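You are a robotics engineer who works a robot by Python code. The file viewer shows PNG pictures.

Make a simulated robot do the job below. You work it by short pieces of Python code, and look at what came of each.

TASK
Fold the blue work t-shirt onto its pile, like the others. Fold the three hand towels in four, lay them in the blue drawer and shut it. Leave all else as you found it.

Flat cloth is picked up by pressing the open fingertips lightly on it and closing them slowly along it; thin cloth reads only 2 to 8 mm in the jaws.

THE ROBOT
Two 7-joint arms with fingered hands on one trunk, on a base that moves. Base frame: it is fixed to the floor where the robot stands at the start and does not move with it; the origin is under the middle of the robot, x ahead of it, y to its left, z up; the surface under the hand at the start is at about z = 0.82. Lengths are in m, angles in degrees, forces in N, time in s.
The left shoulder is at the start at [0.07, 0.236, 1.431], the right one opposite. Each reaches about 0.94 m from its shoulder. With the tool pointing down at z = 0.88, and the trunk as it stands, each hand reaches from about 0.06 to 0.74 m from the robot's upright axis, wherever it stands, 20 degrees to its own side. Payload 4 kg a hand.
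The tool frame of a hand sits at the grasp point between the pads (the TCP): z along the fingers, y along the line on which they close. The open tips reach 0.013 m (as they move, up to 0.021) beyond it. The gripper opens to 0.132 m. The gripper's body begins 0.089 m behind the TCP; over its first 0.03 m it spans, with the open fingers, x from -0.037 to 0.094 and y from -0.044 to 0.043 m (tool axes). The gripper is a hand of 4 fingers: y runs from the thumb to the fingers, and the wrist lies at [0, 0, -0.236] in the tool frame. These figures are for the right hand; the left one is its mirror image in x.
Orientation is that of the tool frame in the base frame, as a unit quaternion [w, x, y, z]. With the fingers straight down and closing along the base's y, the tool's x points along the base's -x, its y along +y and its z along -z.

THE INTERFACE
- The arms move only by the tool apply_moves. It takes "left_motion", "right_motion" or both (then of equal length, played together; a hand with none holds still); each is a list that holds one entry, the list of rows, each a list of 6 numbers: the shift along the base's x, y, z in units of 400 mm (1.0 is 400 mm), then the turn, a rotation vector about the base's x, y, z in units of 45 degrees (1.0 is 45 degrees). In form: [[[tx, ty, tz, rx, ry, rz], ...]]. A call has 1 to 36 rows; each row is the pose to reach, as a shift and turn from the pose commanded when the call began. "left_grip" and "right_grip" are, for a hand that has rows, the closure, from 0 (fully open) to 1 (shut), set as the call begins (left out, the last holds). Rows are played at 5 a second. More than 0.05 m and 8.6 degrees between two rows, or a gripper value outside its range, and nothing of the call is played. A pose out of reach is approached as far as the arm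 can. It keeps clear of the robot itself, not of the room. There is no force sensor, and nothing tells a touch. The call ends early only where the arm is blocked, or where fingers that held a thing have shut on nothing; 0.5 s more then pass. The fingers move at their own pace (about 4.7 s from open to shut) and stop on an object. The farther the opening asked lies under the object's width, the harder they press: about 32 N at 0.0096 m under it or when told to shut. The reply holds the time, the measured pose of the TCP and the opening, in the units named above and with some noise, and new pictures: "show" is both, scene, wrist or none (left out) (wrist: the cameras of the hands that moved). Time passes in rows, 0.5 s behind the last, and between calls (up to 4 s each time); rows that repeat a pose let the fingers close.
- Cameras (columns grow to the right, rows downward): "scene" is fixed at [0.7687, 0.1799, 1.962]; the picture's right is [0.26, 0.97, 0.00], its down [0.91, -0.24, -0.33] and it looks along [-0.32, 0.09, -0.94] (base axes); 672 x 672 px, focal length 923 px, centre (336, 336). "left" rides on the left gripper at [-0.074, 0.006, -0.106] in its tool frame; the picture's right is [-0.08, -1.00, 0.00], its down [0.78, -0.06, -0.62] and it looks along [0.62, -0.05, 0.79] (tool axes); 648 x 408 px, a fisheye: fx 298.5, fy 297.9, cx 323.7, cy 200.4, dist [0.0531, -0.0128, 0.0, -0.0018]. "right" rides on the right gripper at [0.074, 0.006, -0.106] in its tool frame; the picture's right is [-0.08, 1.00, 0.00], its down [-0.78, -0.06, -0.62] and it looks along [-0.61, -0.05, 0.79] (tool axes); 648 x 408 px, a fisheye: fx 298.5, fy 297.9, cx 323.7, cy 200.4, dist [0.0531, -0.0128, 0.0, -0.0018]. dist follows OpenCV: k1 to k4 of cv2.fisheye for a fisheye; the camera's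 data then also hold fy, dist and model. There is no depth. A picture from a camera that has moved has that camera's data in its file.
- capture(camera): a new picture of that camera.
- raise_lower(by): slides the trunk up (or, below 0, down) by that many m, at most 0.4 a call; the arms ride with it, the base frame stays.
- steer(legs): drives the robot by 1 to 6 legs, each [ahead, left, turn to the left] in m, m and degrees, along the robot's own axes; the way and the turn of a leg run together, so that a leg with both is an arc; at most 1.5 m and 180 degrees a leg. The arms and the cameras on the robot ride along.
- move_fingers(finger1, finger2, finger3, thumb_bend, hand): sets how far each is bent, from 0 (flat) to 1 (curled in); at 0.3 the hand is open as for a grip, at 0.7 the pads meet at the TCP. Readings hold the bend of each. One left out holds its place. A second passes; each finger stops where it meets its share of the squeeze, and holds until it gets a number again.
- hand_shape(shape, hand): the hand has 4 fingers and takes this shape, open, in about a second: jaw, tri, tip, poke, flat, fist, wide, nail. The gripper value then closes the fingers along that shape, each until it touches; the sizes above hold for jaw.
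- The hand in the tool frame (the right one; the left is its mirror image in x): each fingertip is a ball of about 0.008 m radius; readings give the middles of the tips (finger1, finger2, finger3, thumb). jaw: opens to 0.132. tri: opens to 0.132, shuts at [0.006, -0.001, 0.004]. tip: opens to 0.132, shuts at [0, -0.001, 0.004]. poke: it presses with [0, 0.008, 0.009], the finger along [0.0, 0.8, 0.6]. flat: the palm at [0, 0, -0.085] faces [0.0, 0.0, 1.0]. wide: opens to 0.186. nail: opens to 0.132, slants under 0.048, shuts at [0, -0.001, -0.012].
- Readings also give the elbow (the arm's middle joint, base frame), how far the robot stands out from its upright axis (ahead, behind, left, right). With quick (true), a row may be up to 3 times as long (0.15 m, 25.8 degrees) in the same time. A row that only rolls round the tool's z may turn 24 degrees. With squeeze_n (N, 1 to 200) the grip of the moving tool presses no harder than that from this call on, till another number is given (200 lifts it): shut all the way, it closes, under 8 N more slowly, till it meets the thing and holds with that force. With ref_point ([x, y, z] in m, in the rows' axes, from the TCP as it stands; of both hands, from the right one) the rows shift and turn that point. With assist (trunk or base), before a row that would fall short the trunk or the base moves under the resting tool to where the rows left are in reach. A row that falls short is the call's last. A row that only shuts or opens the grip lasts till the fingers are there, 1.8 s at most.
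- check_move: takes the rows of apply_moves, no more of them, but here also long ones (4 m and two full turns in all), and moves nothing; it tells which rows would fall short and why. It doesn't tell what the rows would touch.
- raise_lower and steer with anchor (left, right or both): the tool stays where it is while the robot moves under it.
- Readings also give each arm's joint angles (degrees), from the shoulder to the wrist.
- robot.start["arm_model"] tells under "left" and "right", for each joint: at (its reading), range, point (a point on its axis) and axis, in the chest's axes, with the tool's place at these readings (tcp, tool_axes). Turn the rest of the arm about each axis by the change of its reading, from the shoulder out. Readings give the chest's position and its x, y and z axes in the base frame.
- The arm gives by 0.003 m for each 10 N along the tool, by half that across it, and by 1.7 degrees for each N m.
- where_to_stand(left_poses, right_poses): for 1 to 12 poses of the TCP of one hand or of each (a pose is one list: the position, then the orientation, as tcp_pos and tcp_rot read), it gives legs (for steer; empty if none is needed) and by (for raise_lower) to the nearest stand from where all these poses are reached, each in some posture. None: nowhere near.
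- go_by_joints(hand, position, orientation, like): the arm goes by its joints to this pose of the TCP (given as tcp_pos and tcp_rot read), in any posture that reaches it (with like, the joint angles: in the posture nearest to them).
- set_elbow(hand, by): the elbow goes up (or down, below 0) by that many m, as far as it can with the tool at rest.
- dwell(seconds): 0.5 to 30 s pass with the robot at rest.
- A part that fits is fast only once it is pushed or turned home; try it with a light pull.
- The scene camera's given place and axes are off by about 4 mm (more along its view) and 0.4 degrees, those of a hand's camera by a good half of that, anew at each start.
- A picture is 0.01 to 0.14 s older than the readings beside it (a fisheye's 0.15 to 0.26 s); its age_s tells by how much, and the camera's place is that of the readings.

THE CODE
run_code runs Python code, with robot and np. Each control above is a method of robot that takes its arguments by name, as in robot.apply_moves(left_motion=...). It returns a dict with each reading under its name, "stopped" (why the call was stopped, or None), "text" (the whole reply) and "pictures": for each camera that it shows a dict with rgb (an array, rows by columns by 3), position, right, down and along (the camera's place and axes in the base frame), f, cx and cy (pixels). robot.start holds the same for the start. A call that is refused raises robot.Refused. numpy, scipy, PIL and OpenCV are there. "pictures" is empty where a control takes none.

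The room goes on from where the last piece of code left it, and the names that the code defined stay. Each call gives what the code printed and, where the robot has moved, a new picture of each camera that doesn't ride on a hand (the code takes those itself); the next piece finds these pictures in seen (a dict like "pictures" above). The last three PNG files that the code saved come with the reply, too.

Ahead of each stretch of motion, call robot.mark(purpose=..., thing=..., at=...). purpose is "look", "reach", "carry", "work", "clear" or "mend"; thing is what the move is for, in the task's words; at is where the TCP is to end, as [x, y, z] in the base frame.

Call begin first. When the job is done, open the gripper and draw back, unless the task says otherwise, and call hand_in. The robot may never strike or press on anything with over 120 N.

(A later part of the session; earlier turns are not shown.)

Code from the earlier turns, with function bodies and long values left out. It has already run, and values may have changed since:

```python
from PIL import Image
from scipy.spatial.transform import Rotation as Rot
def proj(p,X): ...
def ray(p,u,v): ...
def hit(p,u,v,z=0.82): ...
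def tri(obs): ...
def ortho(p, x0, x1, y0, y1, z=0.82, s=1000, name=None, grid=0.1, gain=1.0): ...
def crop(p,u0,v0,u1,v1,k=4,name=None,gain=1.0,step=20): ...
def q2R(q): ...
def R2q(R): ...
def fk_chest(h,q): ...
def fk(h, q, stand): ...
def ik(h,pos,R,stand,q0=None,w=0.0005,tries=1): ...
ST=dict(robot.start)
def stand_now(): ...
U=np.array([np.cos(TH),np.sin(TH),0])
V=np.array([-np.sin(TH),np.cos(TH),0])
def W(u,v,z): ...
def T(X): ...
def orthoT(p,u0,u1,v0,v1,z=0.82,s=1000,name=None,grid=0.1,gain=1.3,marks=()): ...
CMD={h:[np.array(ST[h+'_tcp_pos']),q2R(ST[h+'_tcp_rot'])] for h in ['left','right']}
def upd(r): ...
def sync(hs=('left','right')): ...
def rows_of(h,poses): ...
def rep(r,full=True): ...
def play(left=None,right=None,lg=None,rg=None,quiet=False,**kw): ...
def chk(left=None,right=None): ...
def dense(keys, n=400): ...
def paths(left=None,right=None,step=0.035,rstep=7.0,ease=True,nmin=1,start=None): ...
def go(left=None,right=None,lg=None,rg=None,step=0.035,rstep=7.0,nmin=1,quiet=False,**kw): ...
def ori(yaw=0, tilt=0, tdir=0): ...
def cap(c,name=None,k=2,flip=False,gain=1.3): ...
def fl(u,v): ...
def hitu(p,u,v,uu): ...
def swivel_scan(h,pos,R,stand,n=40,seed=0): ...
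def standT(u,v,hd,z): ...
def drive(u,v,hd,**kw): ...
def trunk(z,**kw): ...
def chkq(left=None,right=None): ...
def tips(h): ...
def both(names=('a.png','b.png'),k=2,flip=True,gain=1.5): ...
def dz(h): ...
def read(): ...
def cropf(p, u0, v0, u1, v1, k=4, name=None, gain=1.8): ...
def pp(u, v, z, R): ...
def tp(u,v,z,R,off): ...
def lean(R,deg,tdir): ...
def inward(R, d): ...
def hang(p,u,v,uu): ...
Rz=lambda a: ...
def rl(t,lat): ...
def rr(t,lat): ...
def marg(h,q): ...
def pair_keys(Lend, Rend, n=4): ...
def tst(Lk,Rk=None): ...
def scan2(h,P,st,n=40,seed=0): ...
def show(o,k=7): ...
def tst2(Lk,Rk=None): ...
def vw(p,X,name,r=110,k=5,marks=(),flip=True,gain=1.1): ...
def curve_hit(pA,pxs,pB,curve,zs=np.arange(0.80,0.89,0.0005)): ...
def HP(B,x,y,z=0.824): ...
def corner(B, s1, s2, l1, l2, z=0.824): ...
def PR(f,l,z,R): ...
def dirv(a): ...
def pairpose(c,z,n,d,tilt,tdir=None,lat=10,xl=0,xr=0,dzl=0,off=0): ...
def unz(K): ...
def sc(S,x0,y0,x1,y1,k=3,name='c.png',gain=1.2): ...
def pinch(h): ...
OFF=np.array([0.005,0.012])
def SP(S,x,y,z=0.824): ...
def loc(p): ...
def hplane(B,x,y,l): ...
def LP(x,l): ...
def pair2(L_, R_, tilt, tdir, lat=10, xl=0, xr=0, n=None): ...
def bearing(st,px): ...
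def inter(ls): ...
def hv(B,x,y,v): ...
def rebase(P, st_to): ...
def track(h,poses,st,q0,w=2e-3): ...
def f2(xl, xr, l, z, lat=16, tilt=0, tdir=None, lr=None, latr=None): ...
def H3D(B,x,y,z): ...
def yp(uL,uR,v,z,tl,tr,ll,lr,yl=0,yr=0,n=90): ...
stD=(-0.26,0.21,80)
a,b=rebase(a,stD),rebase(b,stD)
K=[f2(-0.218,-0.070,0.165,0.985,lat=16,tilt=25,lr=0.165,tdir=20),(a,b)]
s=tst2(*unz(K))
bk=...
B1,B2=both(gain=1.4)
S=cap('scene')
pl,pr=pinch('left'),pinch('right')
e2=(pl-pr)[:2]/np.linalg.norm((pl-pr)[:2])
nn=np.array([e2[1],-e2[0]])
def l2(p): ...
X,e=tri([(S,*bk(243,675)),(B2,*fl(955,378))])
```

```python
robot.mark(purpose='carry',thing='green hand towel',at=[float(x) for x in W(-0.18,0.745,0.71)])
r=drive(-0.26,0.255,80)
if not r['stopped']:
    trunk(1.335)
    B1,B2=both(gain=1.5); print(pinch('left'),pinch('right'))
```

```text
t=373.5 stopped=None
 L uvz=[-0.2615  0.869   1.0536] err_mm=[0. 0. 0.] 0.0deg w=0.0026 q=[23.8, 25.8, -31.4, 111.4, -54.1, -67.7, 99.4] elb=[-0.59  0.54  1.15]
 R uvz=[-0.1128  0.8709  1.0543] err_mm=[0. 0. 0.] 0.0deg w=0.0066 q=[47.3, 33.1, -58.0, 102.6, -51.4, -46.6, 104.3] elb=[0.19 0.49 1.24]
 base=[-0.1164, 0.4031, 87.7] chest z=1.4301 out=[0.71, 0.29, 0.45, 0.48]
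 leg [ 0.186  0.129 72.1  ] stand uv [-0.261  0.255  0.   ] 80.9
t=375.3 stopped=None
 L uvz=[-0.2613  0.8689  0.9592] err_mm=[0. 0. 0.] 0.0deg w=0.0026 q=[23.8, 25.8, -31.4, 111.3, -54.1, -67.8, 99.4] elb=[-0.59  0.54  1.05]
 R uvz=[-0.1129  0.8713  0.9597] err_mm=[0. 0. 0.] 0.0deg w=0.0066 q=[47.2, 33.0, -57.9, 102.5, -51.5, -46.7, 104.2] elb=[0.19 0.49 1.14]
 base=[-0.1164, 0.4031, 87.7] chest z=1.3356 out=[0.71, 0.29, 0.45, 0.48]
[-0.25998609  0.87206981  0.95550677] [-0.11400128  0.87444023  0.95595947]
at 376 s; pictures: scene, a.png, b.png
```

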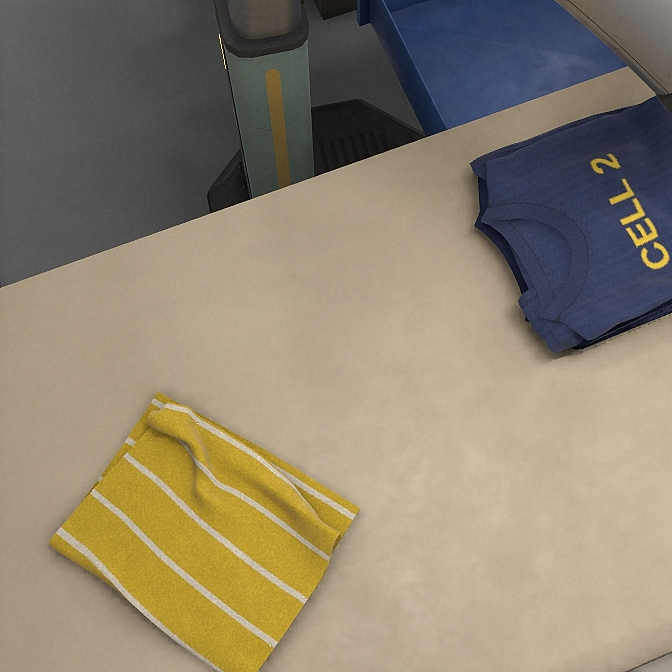

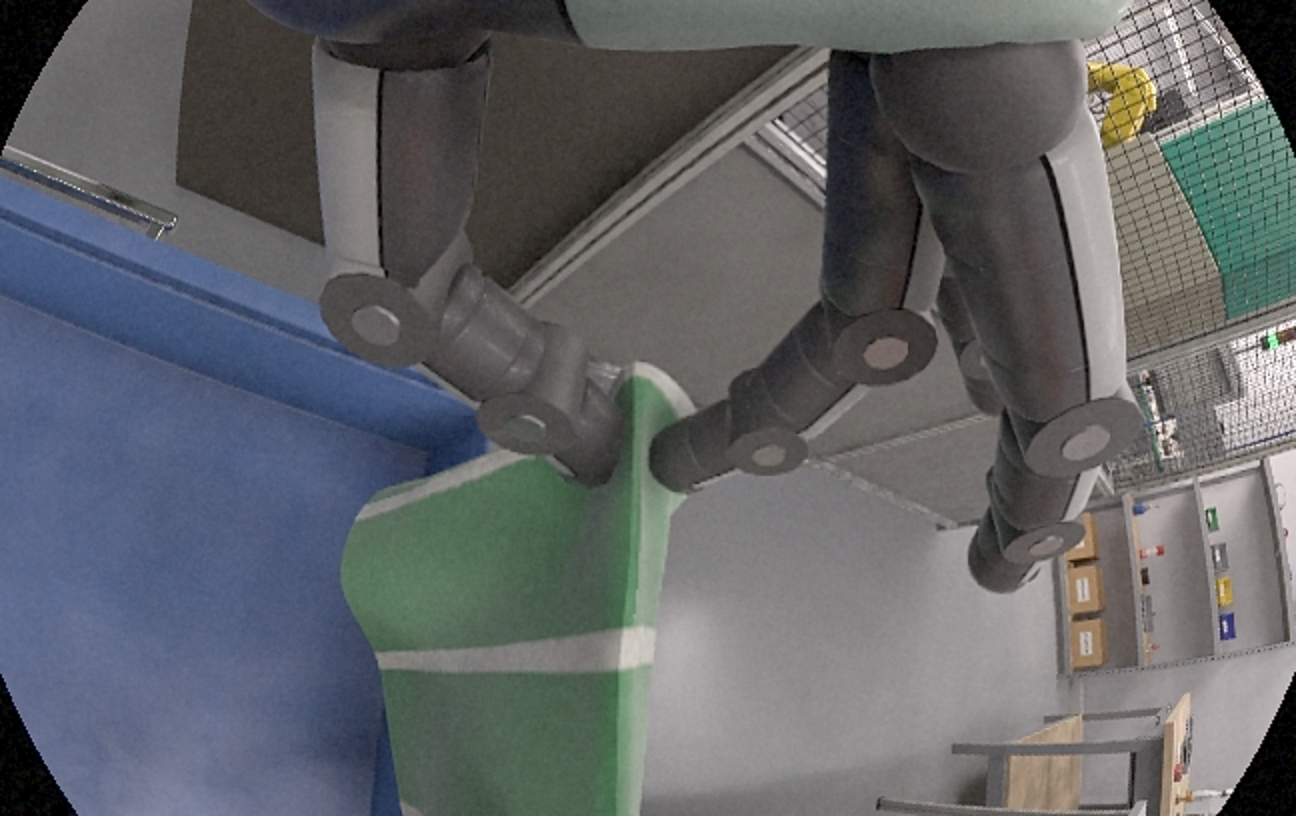

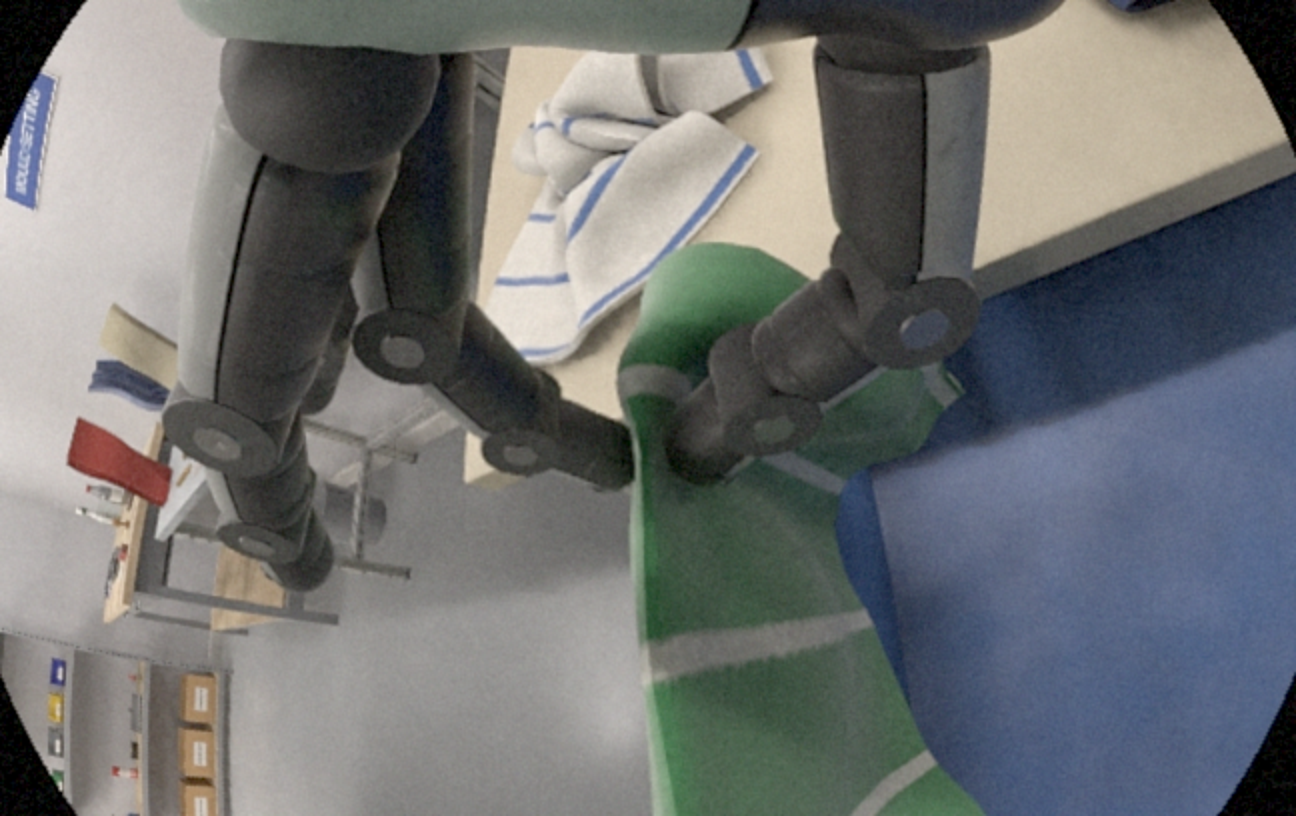

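```python
print('far wall',[H3D(B1,*p,0.683) for p in [(427,452),(375,760),(200,385)]],[H3D(B2,*p,0.683) for p in [(872,475),(905,690)]])
print('table edge',[H3D(B2,*p,0.82) for p in [(1290,140),(985,265),(465,483)]])
print('cabinet',[H3D(B1,*p,0.0) for p in [(177,183),(322,245)]])
# the little box on the right hand, from the scene picture S taken before the drive
Ph=rebase(tuple(CMD['right']),(-0.302,0.047,7.9))
x,y,h=ST['robot x, y, heading']
Rr=Rot.from_euler('z',14.7-h,degrees=True); p0=np.array([-0.1324,0.1921,0])+Rr.apply(CMD['right'][0]-[x,y,0])+[0,0,1.4301-1.3356]; R0_=Rr*CMD['right'][1]
print(T(p0))
p0=p0+OFF[0]*U+OFF[1]*V
for px in [(88,508),(135,462),(200,530),(162,572),(135,430),(58,318),(20,160)]:
    d=R0_.inv().apply(ray(S,*bk(*px))); o=R0_.inv().apply(S['position']-p0)
    print(px,[(o+d*(yy-o[1])/d[1]).round(3) for yy in (0.0,0.02)])
```

```text
far wall [array([-0.329,  0.898,  0.683]), array([-0.132,  0.897,  0.683]), array([-0.325,  0.748,  0.683])] [array([-0.047,  0.9  ,  0.683]), array([-0.185,  0.903,  0.683])]
table edge [array([-0.017,  0.631,  0.82 ]), array([-0.017,  0.79 ,  0.82 ]), array([-0.017,  1.145,  0.82 ])]
cabinet [array([-0.87 ,  0.457,  0.   ]), array([-0.864,  0.773,  0.   ])]
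[0.33093257 0.08576386 1.0542    ]
(88, 508) [array([-0.062,  0.   , -0.133]), array([-0.063,  0.02 , -0.146])]
(135, 462) [array([-0.041,  0.   , -0.132]), array([-0.043,  0.02 , -0.145])]
(200, 530) [array([-0.041,  0.   , -0.096]), array([-0.043,  0.02 , -0.11 ])]
(162, 572) [array([-0.06 ,  0.   , -0.096]), array([-0.061,  0.02 , -0.11 ])]
(135, 430) [array([-0.034,  0.   , -0.14 ]), array([-0.036,  0.02 , -0.153])]
(58, 318) [array([-0.027,  0.   , -0.188]), array([-0.03 ,  0.02 , -0.199])]
(20, 160) [array([-0.003,  0.   , -0.234]), array([-0.006,  0.02 , -0.244])]
at 376 s; pictures: none, as the robot has not moved
```

```python
uL,uR=-0.258,-0.111
def yd(v,z,t,ll=16,lr=8,du=0): return yp(uL+du,uR+du,v,z,t+3,t-3,ll,lr)
K1=[yd(0.955,0.935,52),yd(0.985,0.885,52),yd(0.935,0.838,44),yd(0.86,0.812,40)]
K2=[yd(0.80,0.778,37),yd(0.752,0.746,33)]
o=paths(*unz(K1+K2),step=0.022); print(chkq(o['left'],o['right']))
for h,i in (('right',1),('left',0)):
    for x in track(h,[k[i] for k in K1+K2],stand_now(),ST[h+'_joint angles']): print(h,x)
```

```text
every row is in reach
right (np.float64(0.0), 51, [51.0, 28.0, -70.0, 88.0, -25.0, -45.0, 88.0], [0.16, 0.52, 1.15])
right (np.float64(0.0), 46, [52.0, 23.0, -74.0, 75.0, -17.0, -38.0, 82.0], [0.14, 0.53, 1.14])
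right (np.float64(0.0), 47, [48.0, 24.0, -73.0, 77.0, -25.0, -40.0, 87.0], [0.14, 0.52, 1.12])
right (np.float64(0.0), 53, [43.0, 30.0, -74.0, 88.0, -26.0, -45.0, 91.0], [0.17, 0.48, 1.11])
right (np.float64(0.0), 50, [38.0, 33.0, -77.0, 94.0, -23.0, -47.0, 91.0], [0.18, 0.46, 1.1])
right (np.float64(0.0), 49, [35.0, 35.0, -78.0, 95.0, -22.0, -47.0, 92.0], [0.19, 0.44, 1.09])
left (np.float64(0.1), 45, [32.0, 34.0, -56.0, 99.0, -1.0, -50.0, 68.0], [-0.62, 0.56, 1.09])
left (np.float64(0.0), 53, [33.0, 30.0, -59.0, 86.0, 2.0, -42.0, 67.0], [-0.6, 0.57, 1.08])
left (np.float64(0.0), 53, [28.0, 30.0, -57.0, 89.0, -4.0, -45.0, 71.0], [-0.6, 0.55, 1.07])
left (np.float64(0.0), 47, [22.0, 34.0, -60.0, 97.0, -0.0, -49.0, 72.0], [-0.62, 0.52, 1.06])
left (np.float64(0.0), 44, [18.0, 35.0, -65.0, 100.0, 7.0, -50.0, 70.0], [-0.63, 0.5, 1.05])
left (np.float64(0.0), 43, [14.0, 35.0, -67.0, 101.0, 8.0, -50.0, 71.0], [-0.64, 0.48, 1.05])
at 377 s; pictures: scene
```

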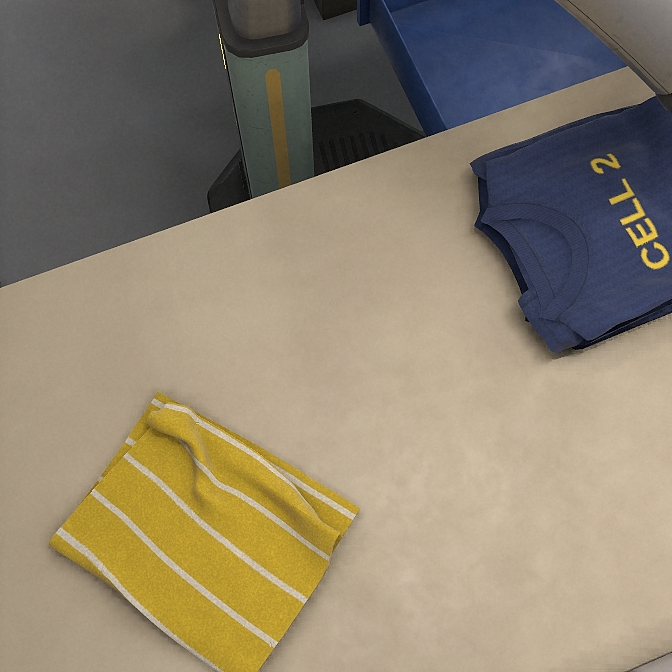

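```python
r=go(*unz(K1),step=0.024)
B1,B2=both(gain=1.5)
```

```text
t=379.8 stopped=None
 L uvz=[-0.2593  0.8573  0.8146] err_mm=[ 0.1  0.6 -0.9] 0.3deg w=0.0026 q=[25.1, 34.8, -63.3, 98.0, -0.8, -49.9, 75.3] elb=[-0.63  0.53  1.07]
 R uvz=[-0.111   0.857   0.8154] err_mm=[-0.7 -0.  -0.6] 0.1deg w=0.0063 q=[39.9, 29.8, -69.6, 89.3, -25.9, -45.9, 87.3] elb=[0.16 0.47 1.1 ]
 base=[-0.1164, 0.4031, 87.7] chest z=1.3344 out=[0.7, 0.29, 0.49, 0.46]
at 381 s; pictures: scene, a.png, b.png
```

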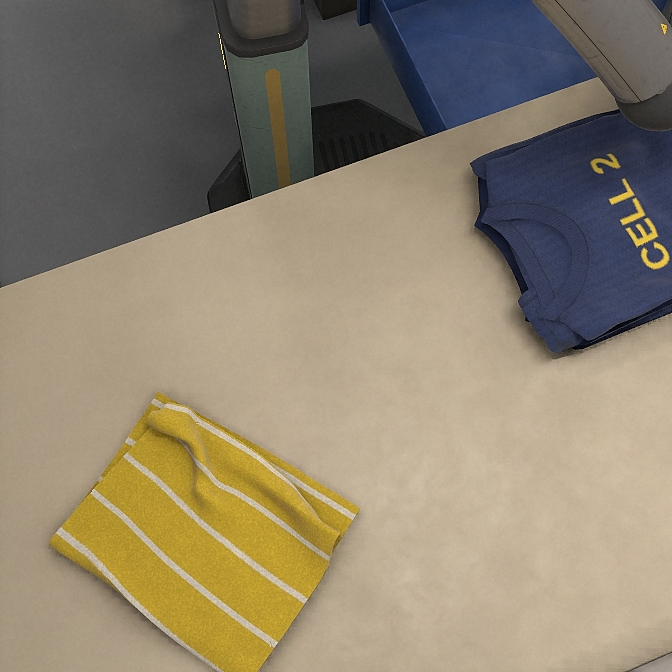

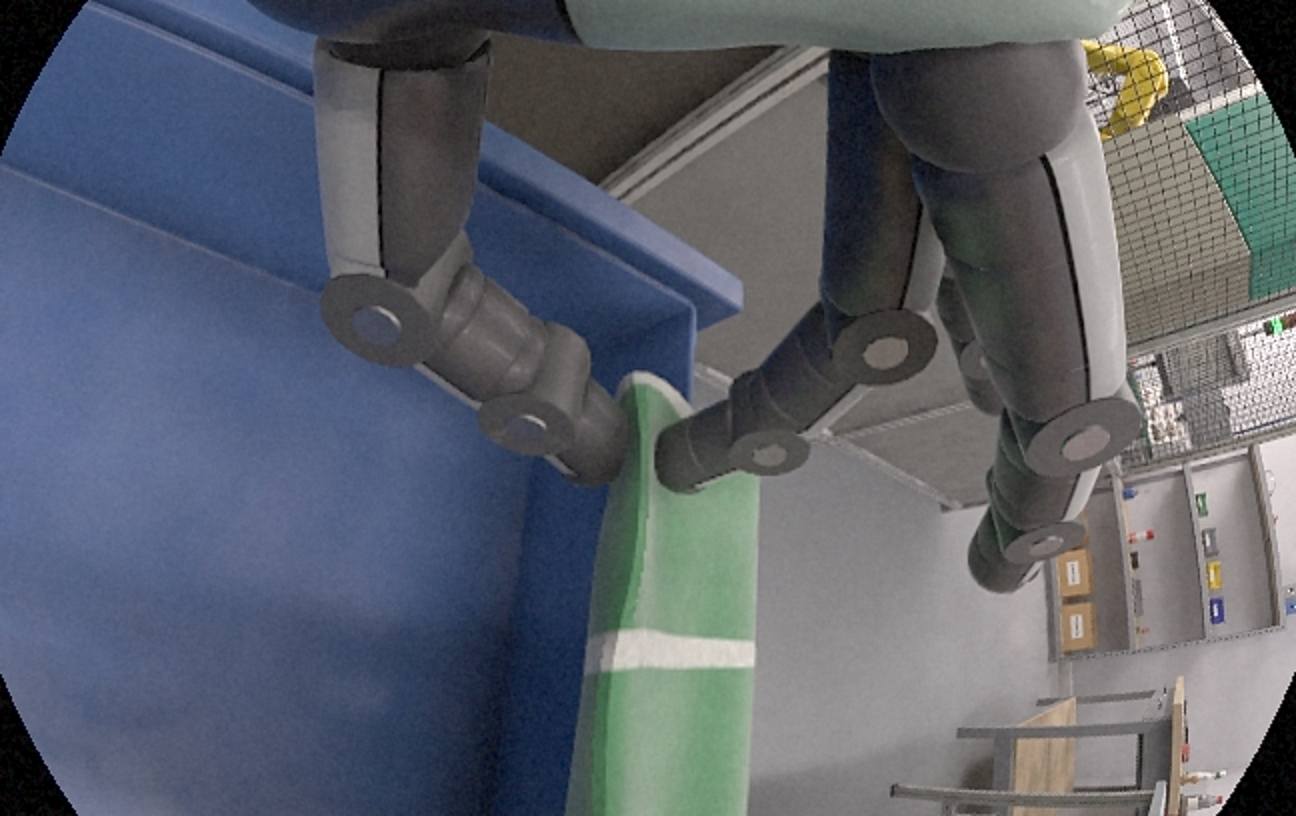

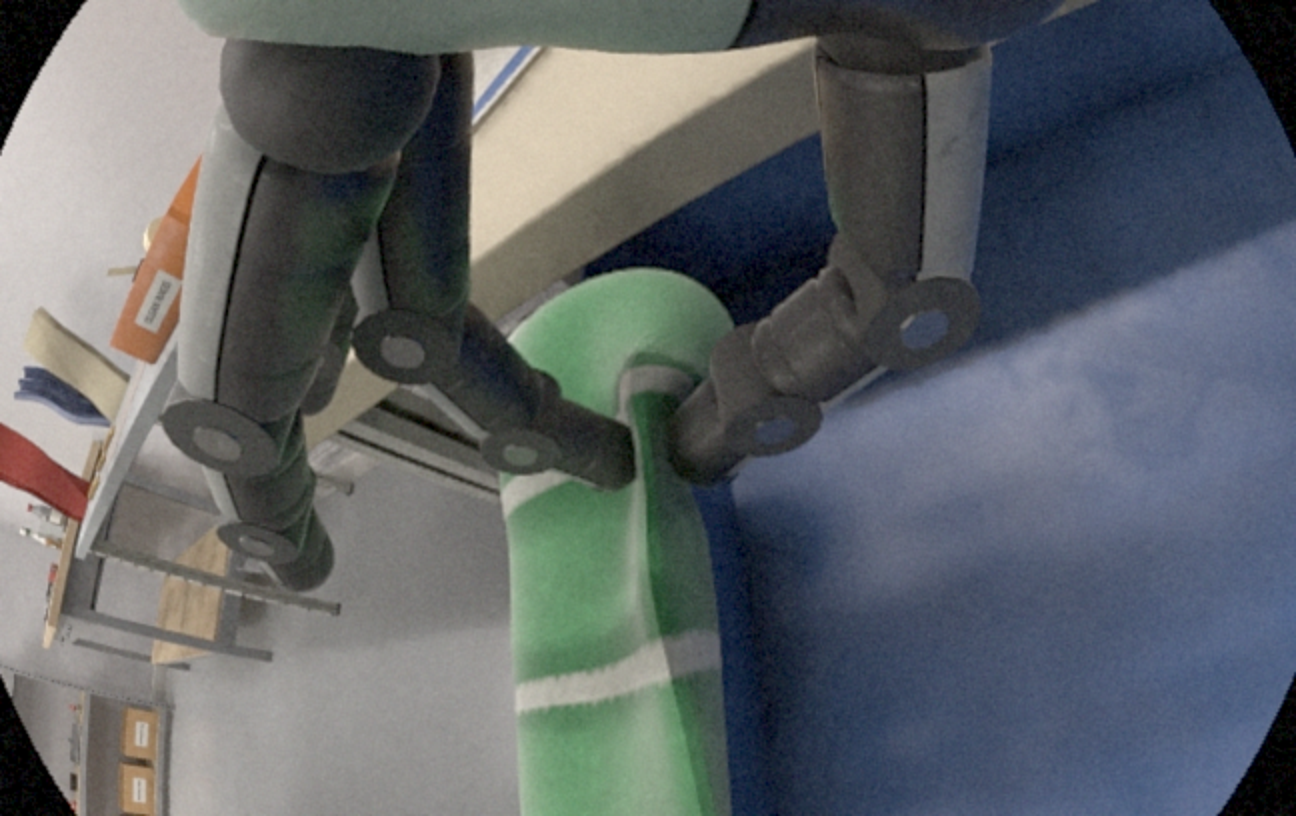

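```python
r=go(*unz(K2),step=0.02)
B1,B2=both(gain=1.5)
```

```text
t=382.7 stopped=None
 L uvz=[-0.2597  0.7493  0.749 ] err_mm=[-0.3  0.1 -0.9] 0.4deg w=0.0026 q=[17.1, 35.8, -70.4, 101.0, 8.7, -50.5, 73.5] elb=[-0.64  0.49  1.05]
 R uvz=[-0.1106  0.7487  0.7494] err_mm=[-0.3 -0.9 -0.9] 0.2deg w=0.0063 q=[32.3, 34.9, -74.7, 96.1, -22.3, -48.2, 89.2] elb=[0.18 0.43 1.08]
 base=[-0.1164, 0.4031, 87.7] chest z=1.3347 out=[0.6, 0.29, 0.49, 0.49]
at 383 s; pictures: scene, a.png, b.png
```

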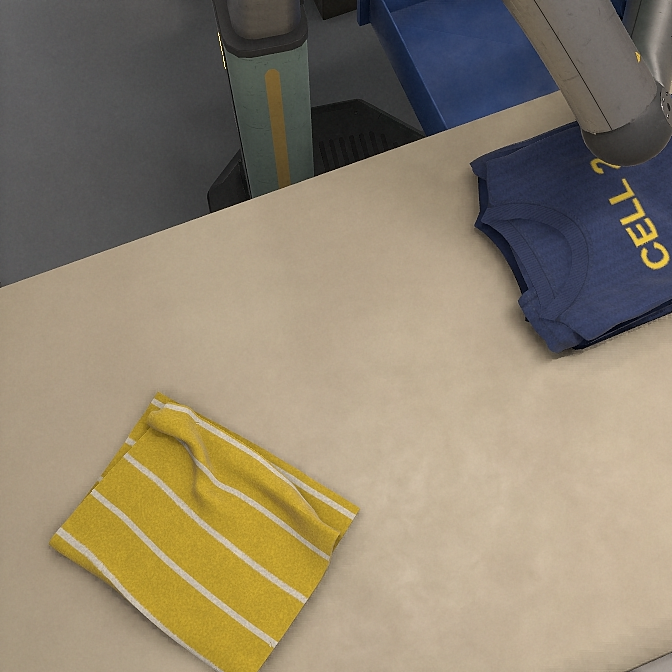

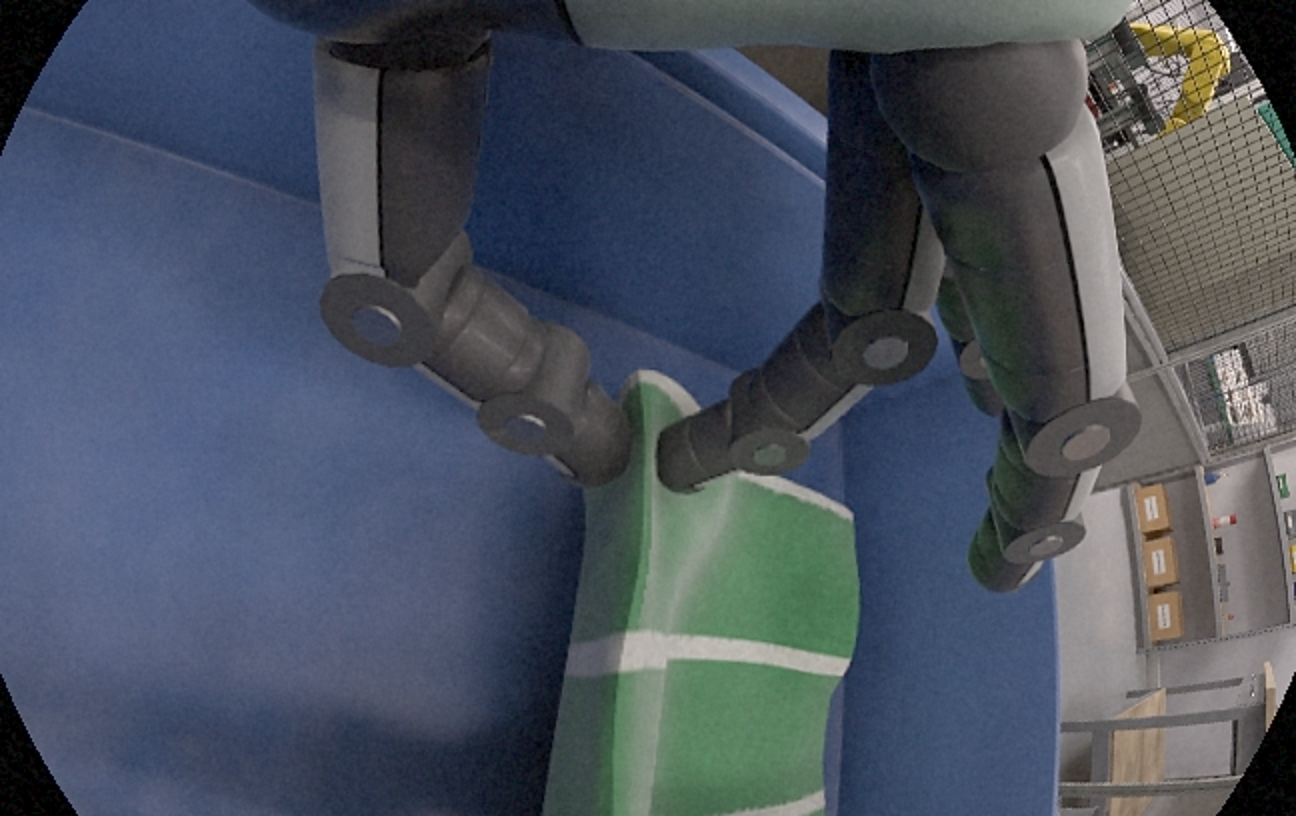

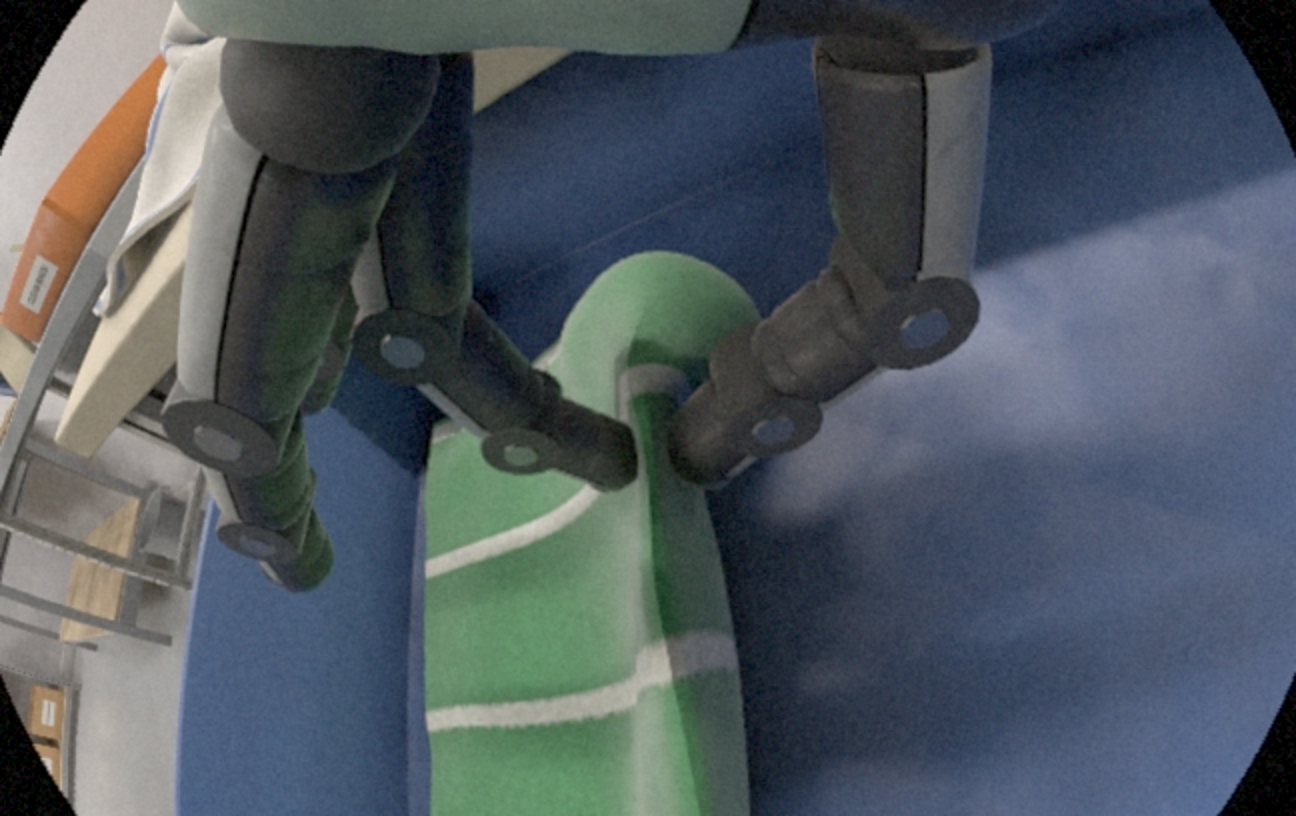

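```python
robot.mark(purpose='clear',thing='green hand towel',at=[float(x) for x in W(-0.18,0.68,0.9)])
go(*unz([yd(0.738,0.74,33)]),nmin=2,quiet=True)
go(*unz([yd(0.715,0.745,33)]),lg=0.6,rg=0.6,nmin=7,quiet=True)
go(*unz([yd(0.70,0.80,33),yd(0.71,0.89,33,ll=14,lr=12)]))
B1,B2=both(gain=1.5)
```

```text
t=387.3 stopped=None
 L uvz=[-0.2598  0.7081  0.8936] err_mm=[-0.6  1.  -0.3] 0.4deg w=0.0531 q=[12.9, 39.2, -61.4, 127.7, 7.1, -74.7, 68.0] elb=[-0.66  0.47  1.06]
 R uvz=[-0.1098  0.7076  0.8935] err_mm=[ 0.2  0.  -0.7] 0.2deg w=0.0528 q=[34.6, 42.0, -60.1, 121.3, -59.0, -52.9, 119.0] elb=[0.22 0.42 1.12]
 base=[-0.1164, 0.4031, 87.7] chest z=1.3354 out=[0.57, 0.29, 0.51, 0.53]
at 387 s; pictures: scene, a.png, b.png
```

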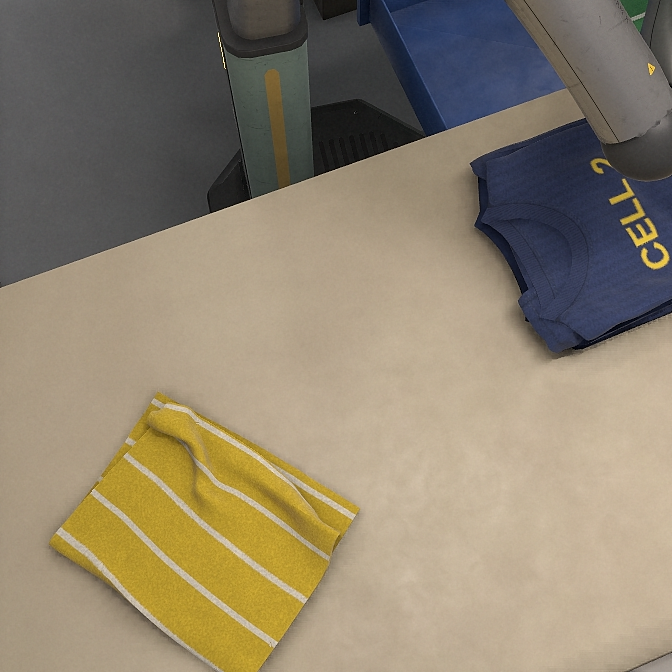

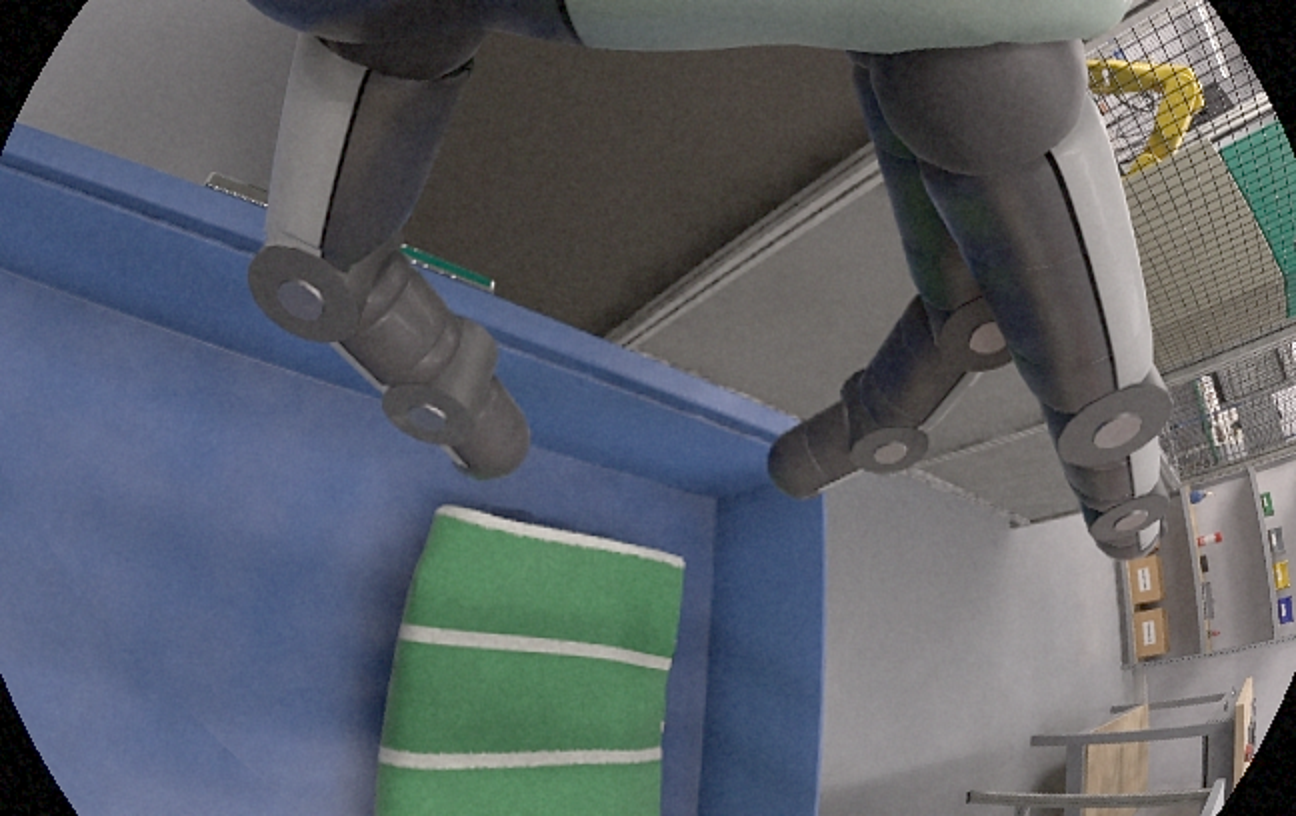

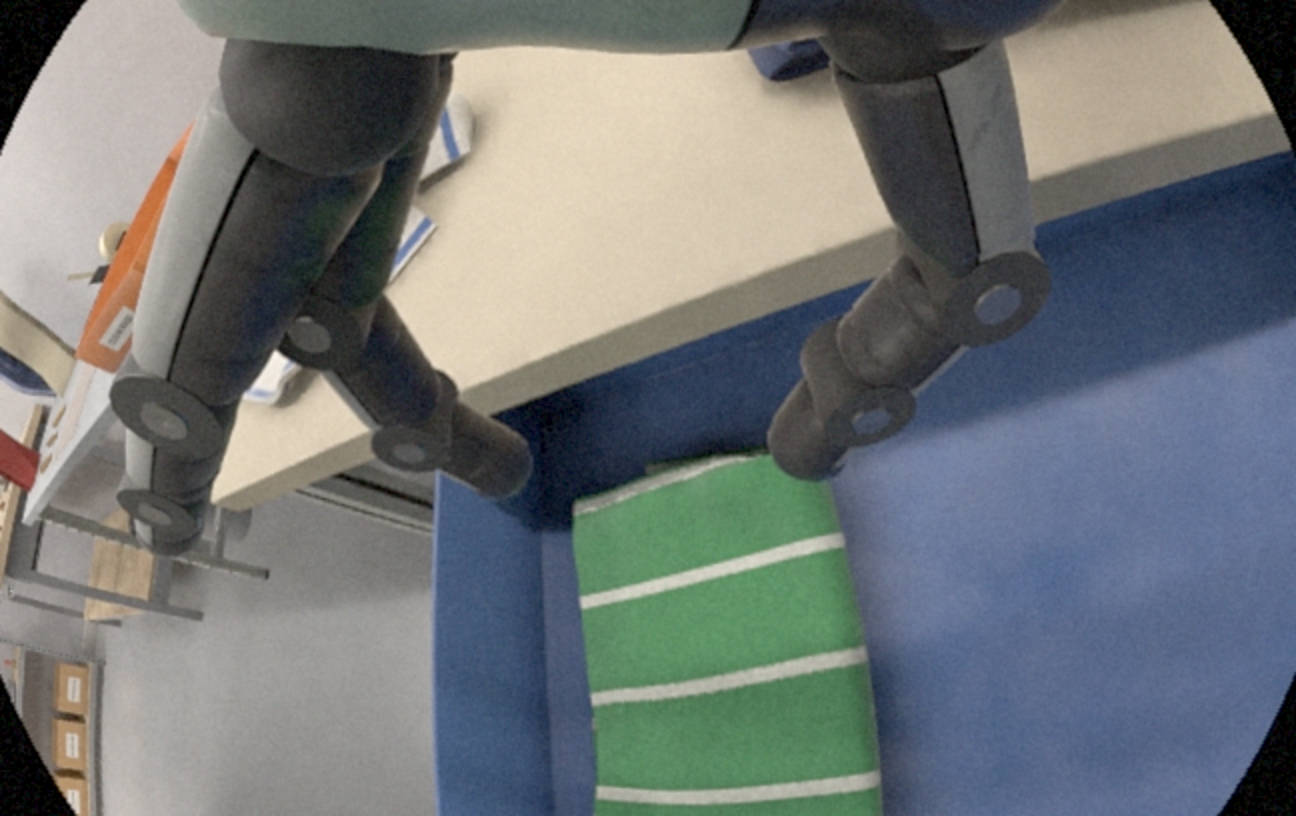

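```python
for nm,a,b in [('s2 far',(661,752),(593,700)),('s2 near',(379,757),(866,655)),('s1 far',(672,664),(596,793)),('s1 near',(400,632),(879,779))]:
    X,e=tri([(B1,*fl(*a)),(B2,*fl(*b))]); print(nm,T(X).round(3),e)
print([H3D(B1,*p,0.70) for p in [(440,506),(684,560)]],[H3D(B2,*p,0.70) for p in [(574,503),(828,480),(770,452)]],H3D(B2,647,466,0.686))
im=(255*(B2['rgb']/255.)**(1/2.0)).astype(np.uint8); Image.fromarray(im).resize((1296,816),Image.BICUBIC).rotate(180).crop((540,400,900,640)).resize((1440,960),Image.BICUBIC).save('b.png')
```

```text
s2 far [-0.165  0.844  0.718] [array([ 1.5, -0.3]), array([ 1.5, -0.5])]
s2 near [-0.157  0.697  0.715] [array([ 0.7, -0.1]), array([ 0.6, -0.3])]
s1 far [-0.214  0.839  0.73 ] [array([ 1.7, -0.4]), array([ 1.7, -0.6])]
s1 near [-0.215  0.699  0.716] [array([ 1.2, -0.1]), array([ 1.1, -0.5])]
[array([-0.28 ,  0.713,  0.7  ]), array([-0.279,  0.868,  0.7  ])] [array([-0.042,  0.861,  0.7  ]), array([-0.066,  0.702,  0.7  ]), array([-0.042,  0.731,  0.7  ])] [-0.024  0.814  0.686]
at 387 s; pictures: b.png
```

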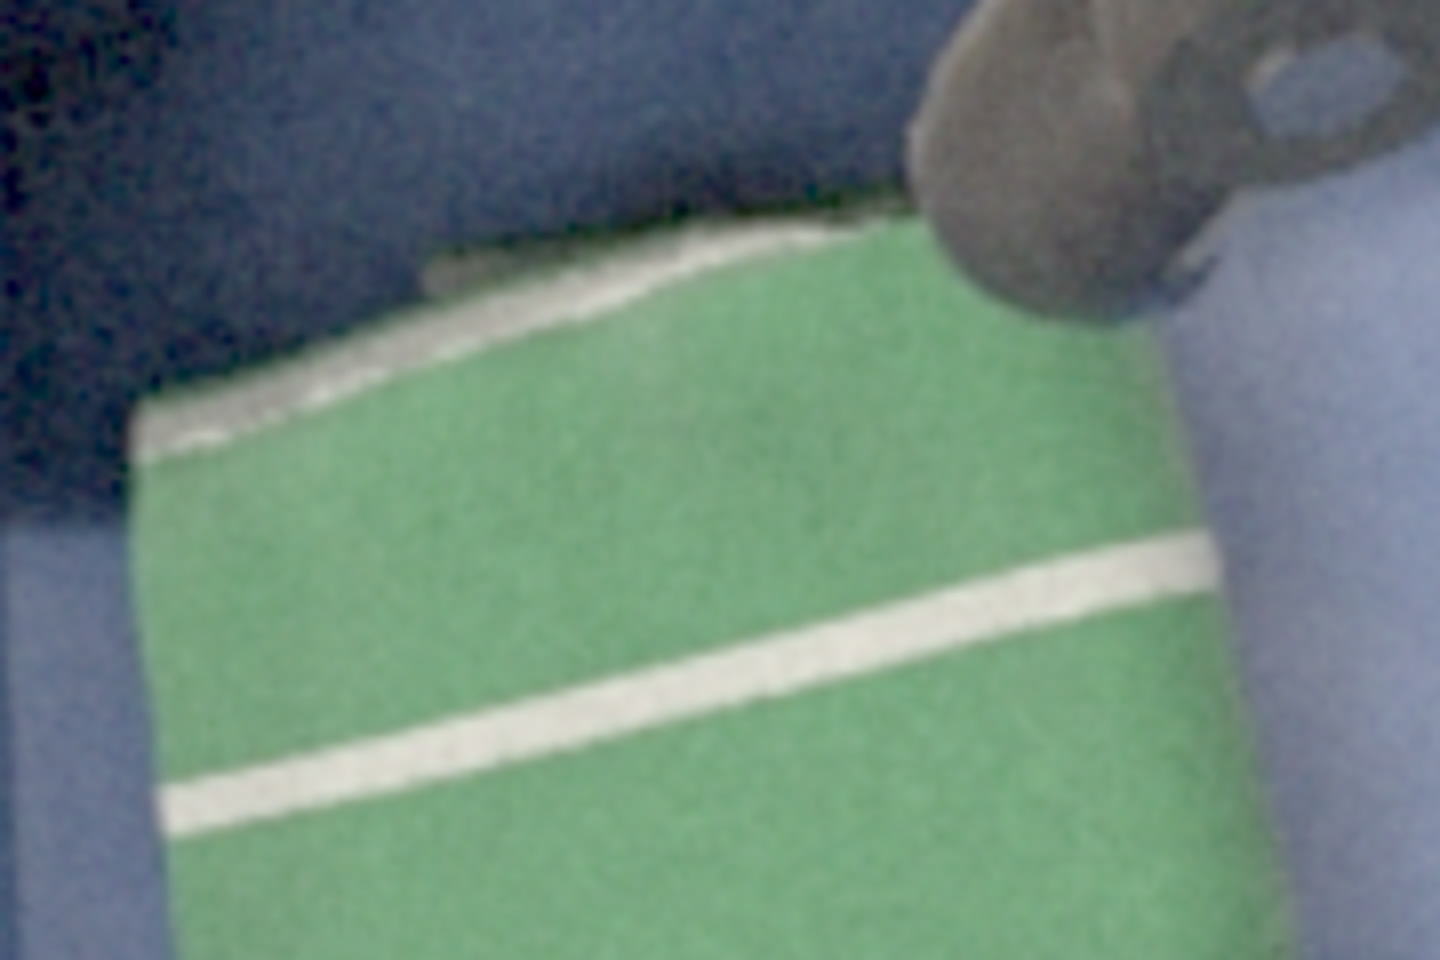

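```python
S=robot.capture(camera='scene')
S=S['pictures']['scene'] if 'pictures' in S else S
Image.fromarray(S['rgb']).resize((1008,1008),Image.BICUBIC).save('s.png')
orthoT(S,-0.45,0.75,-0.55,1.2,s=700,name='o.png')
print(ST['left_joint_angles'] if 'left_joint_angles' in ST else list(ST.keys()))
```

```text
['stopped', 'text', 'time_s', 'left_tcp_pos', 'left_tcp_rot', 'left_grip_width', 'left_shape', 'left_bend', 'left_fingertips', 'left_joint angles', 'left_elbow', 'right_tcp_pos', 'right_tcp_rot', 'right_grip_width', 'right_shape', 'right_bend', 'right_fingertips', 'right_joint angles', 'right_elbow', 'trunk travel left (down, up)', 'robot x, y, heading', 'stands out', 'chest position', 'chest axes', 'pictures', 'arm_model', "left joints allow a turn about the tool's z of", "right joints allow a turn about the tool's z of", 'taken', 'left hand out of reach, approached as far as the arm can', 'stopped in leg 1', 'right hand out of reach, approached as far as the arm can', 'cut short']
at 387 s; pictures: s.png, o.png
```

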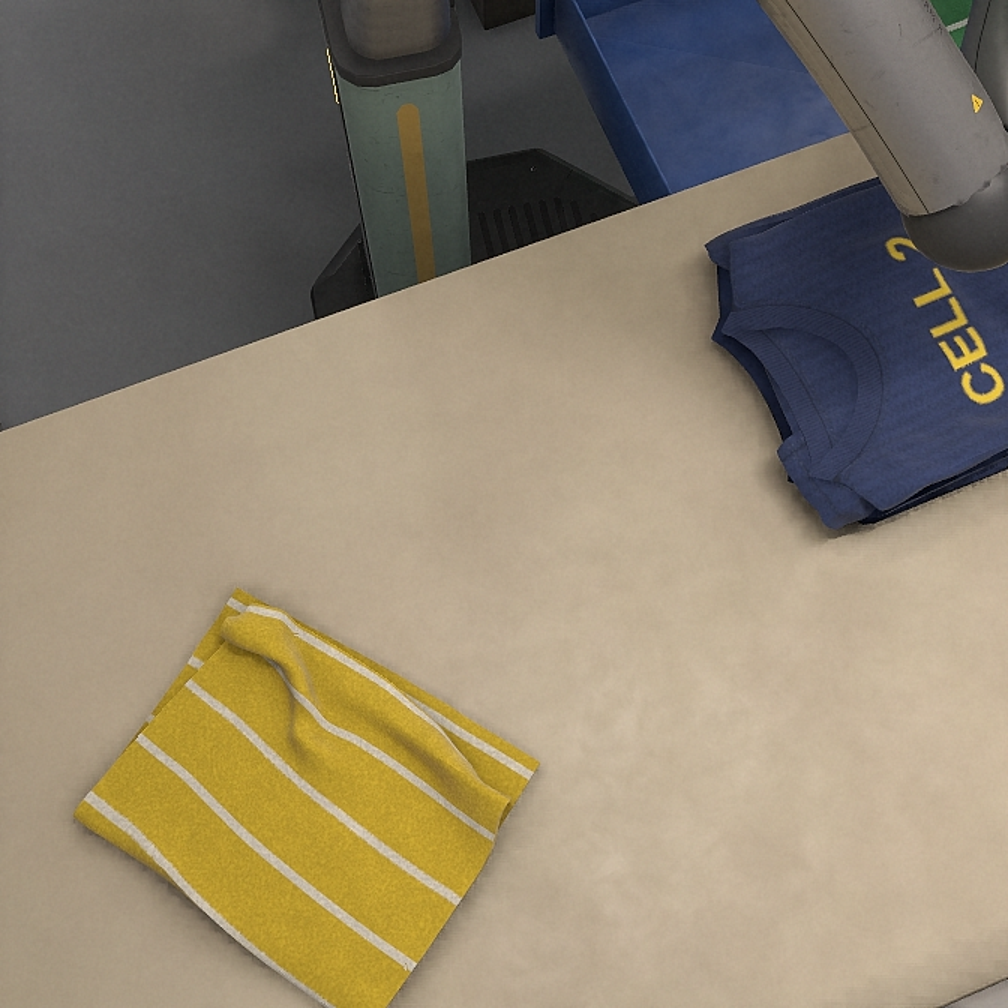

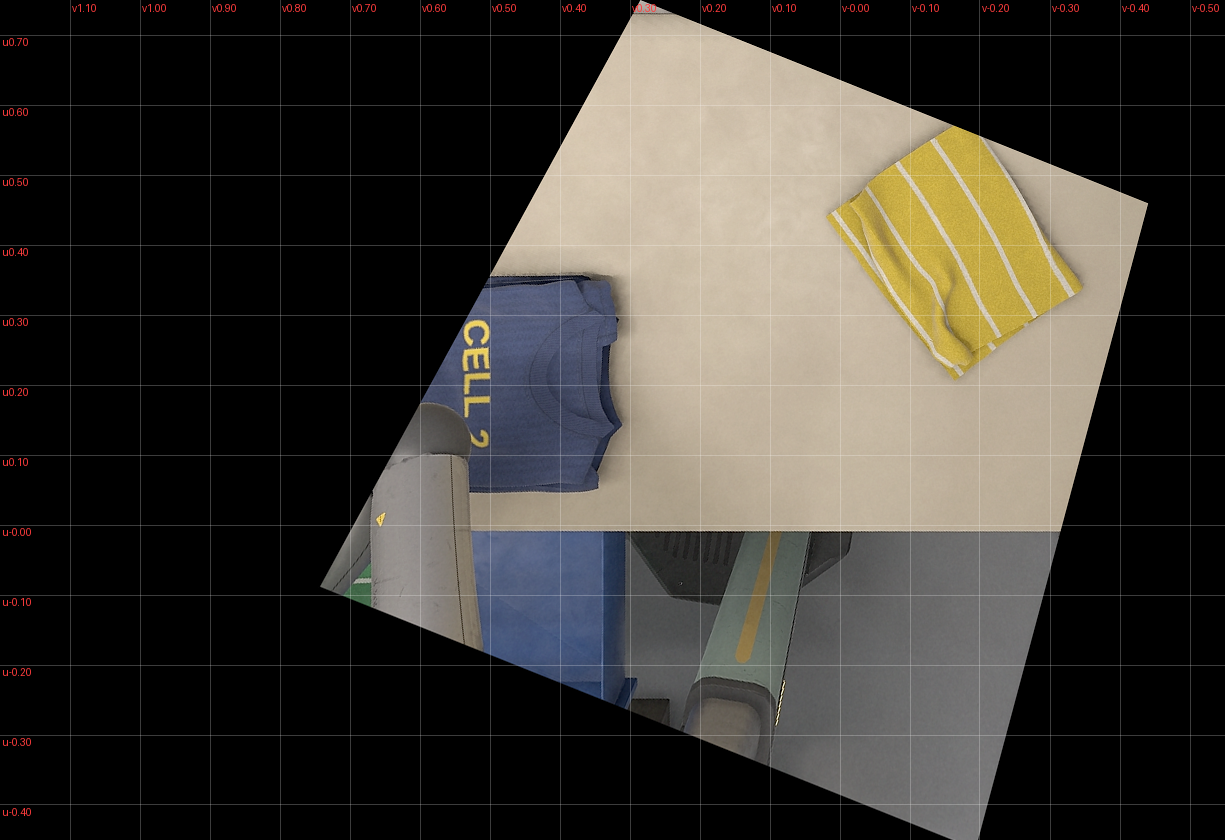

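```python
orthoT(S,0.15,0.62,-0.40,0.08,z=0.825,s=2000,name='o.png',grid=0.05,gain=1.1)
B1,B2=both(gain=1.4)
```

```text
at 387 s; pictures: o.png, a.png, b.png
```

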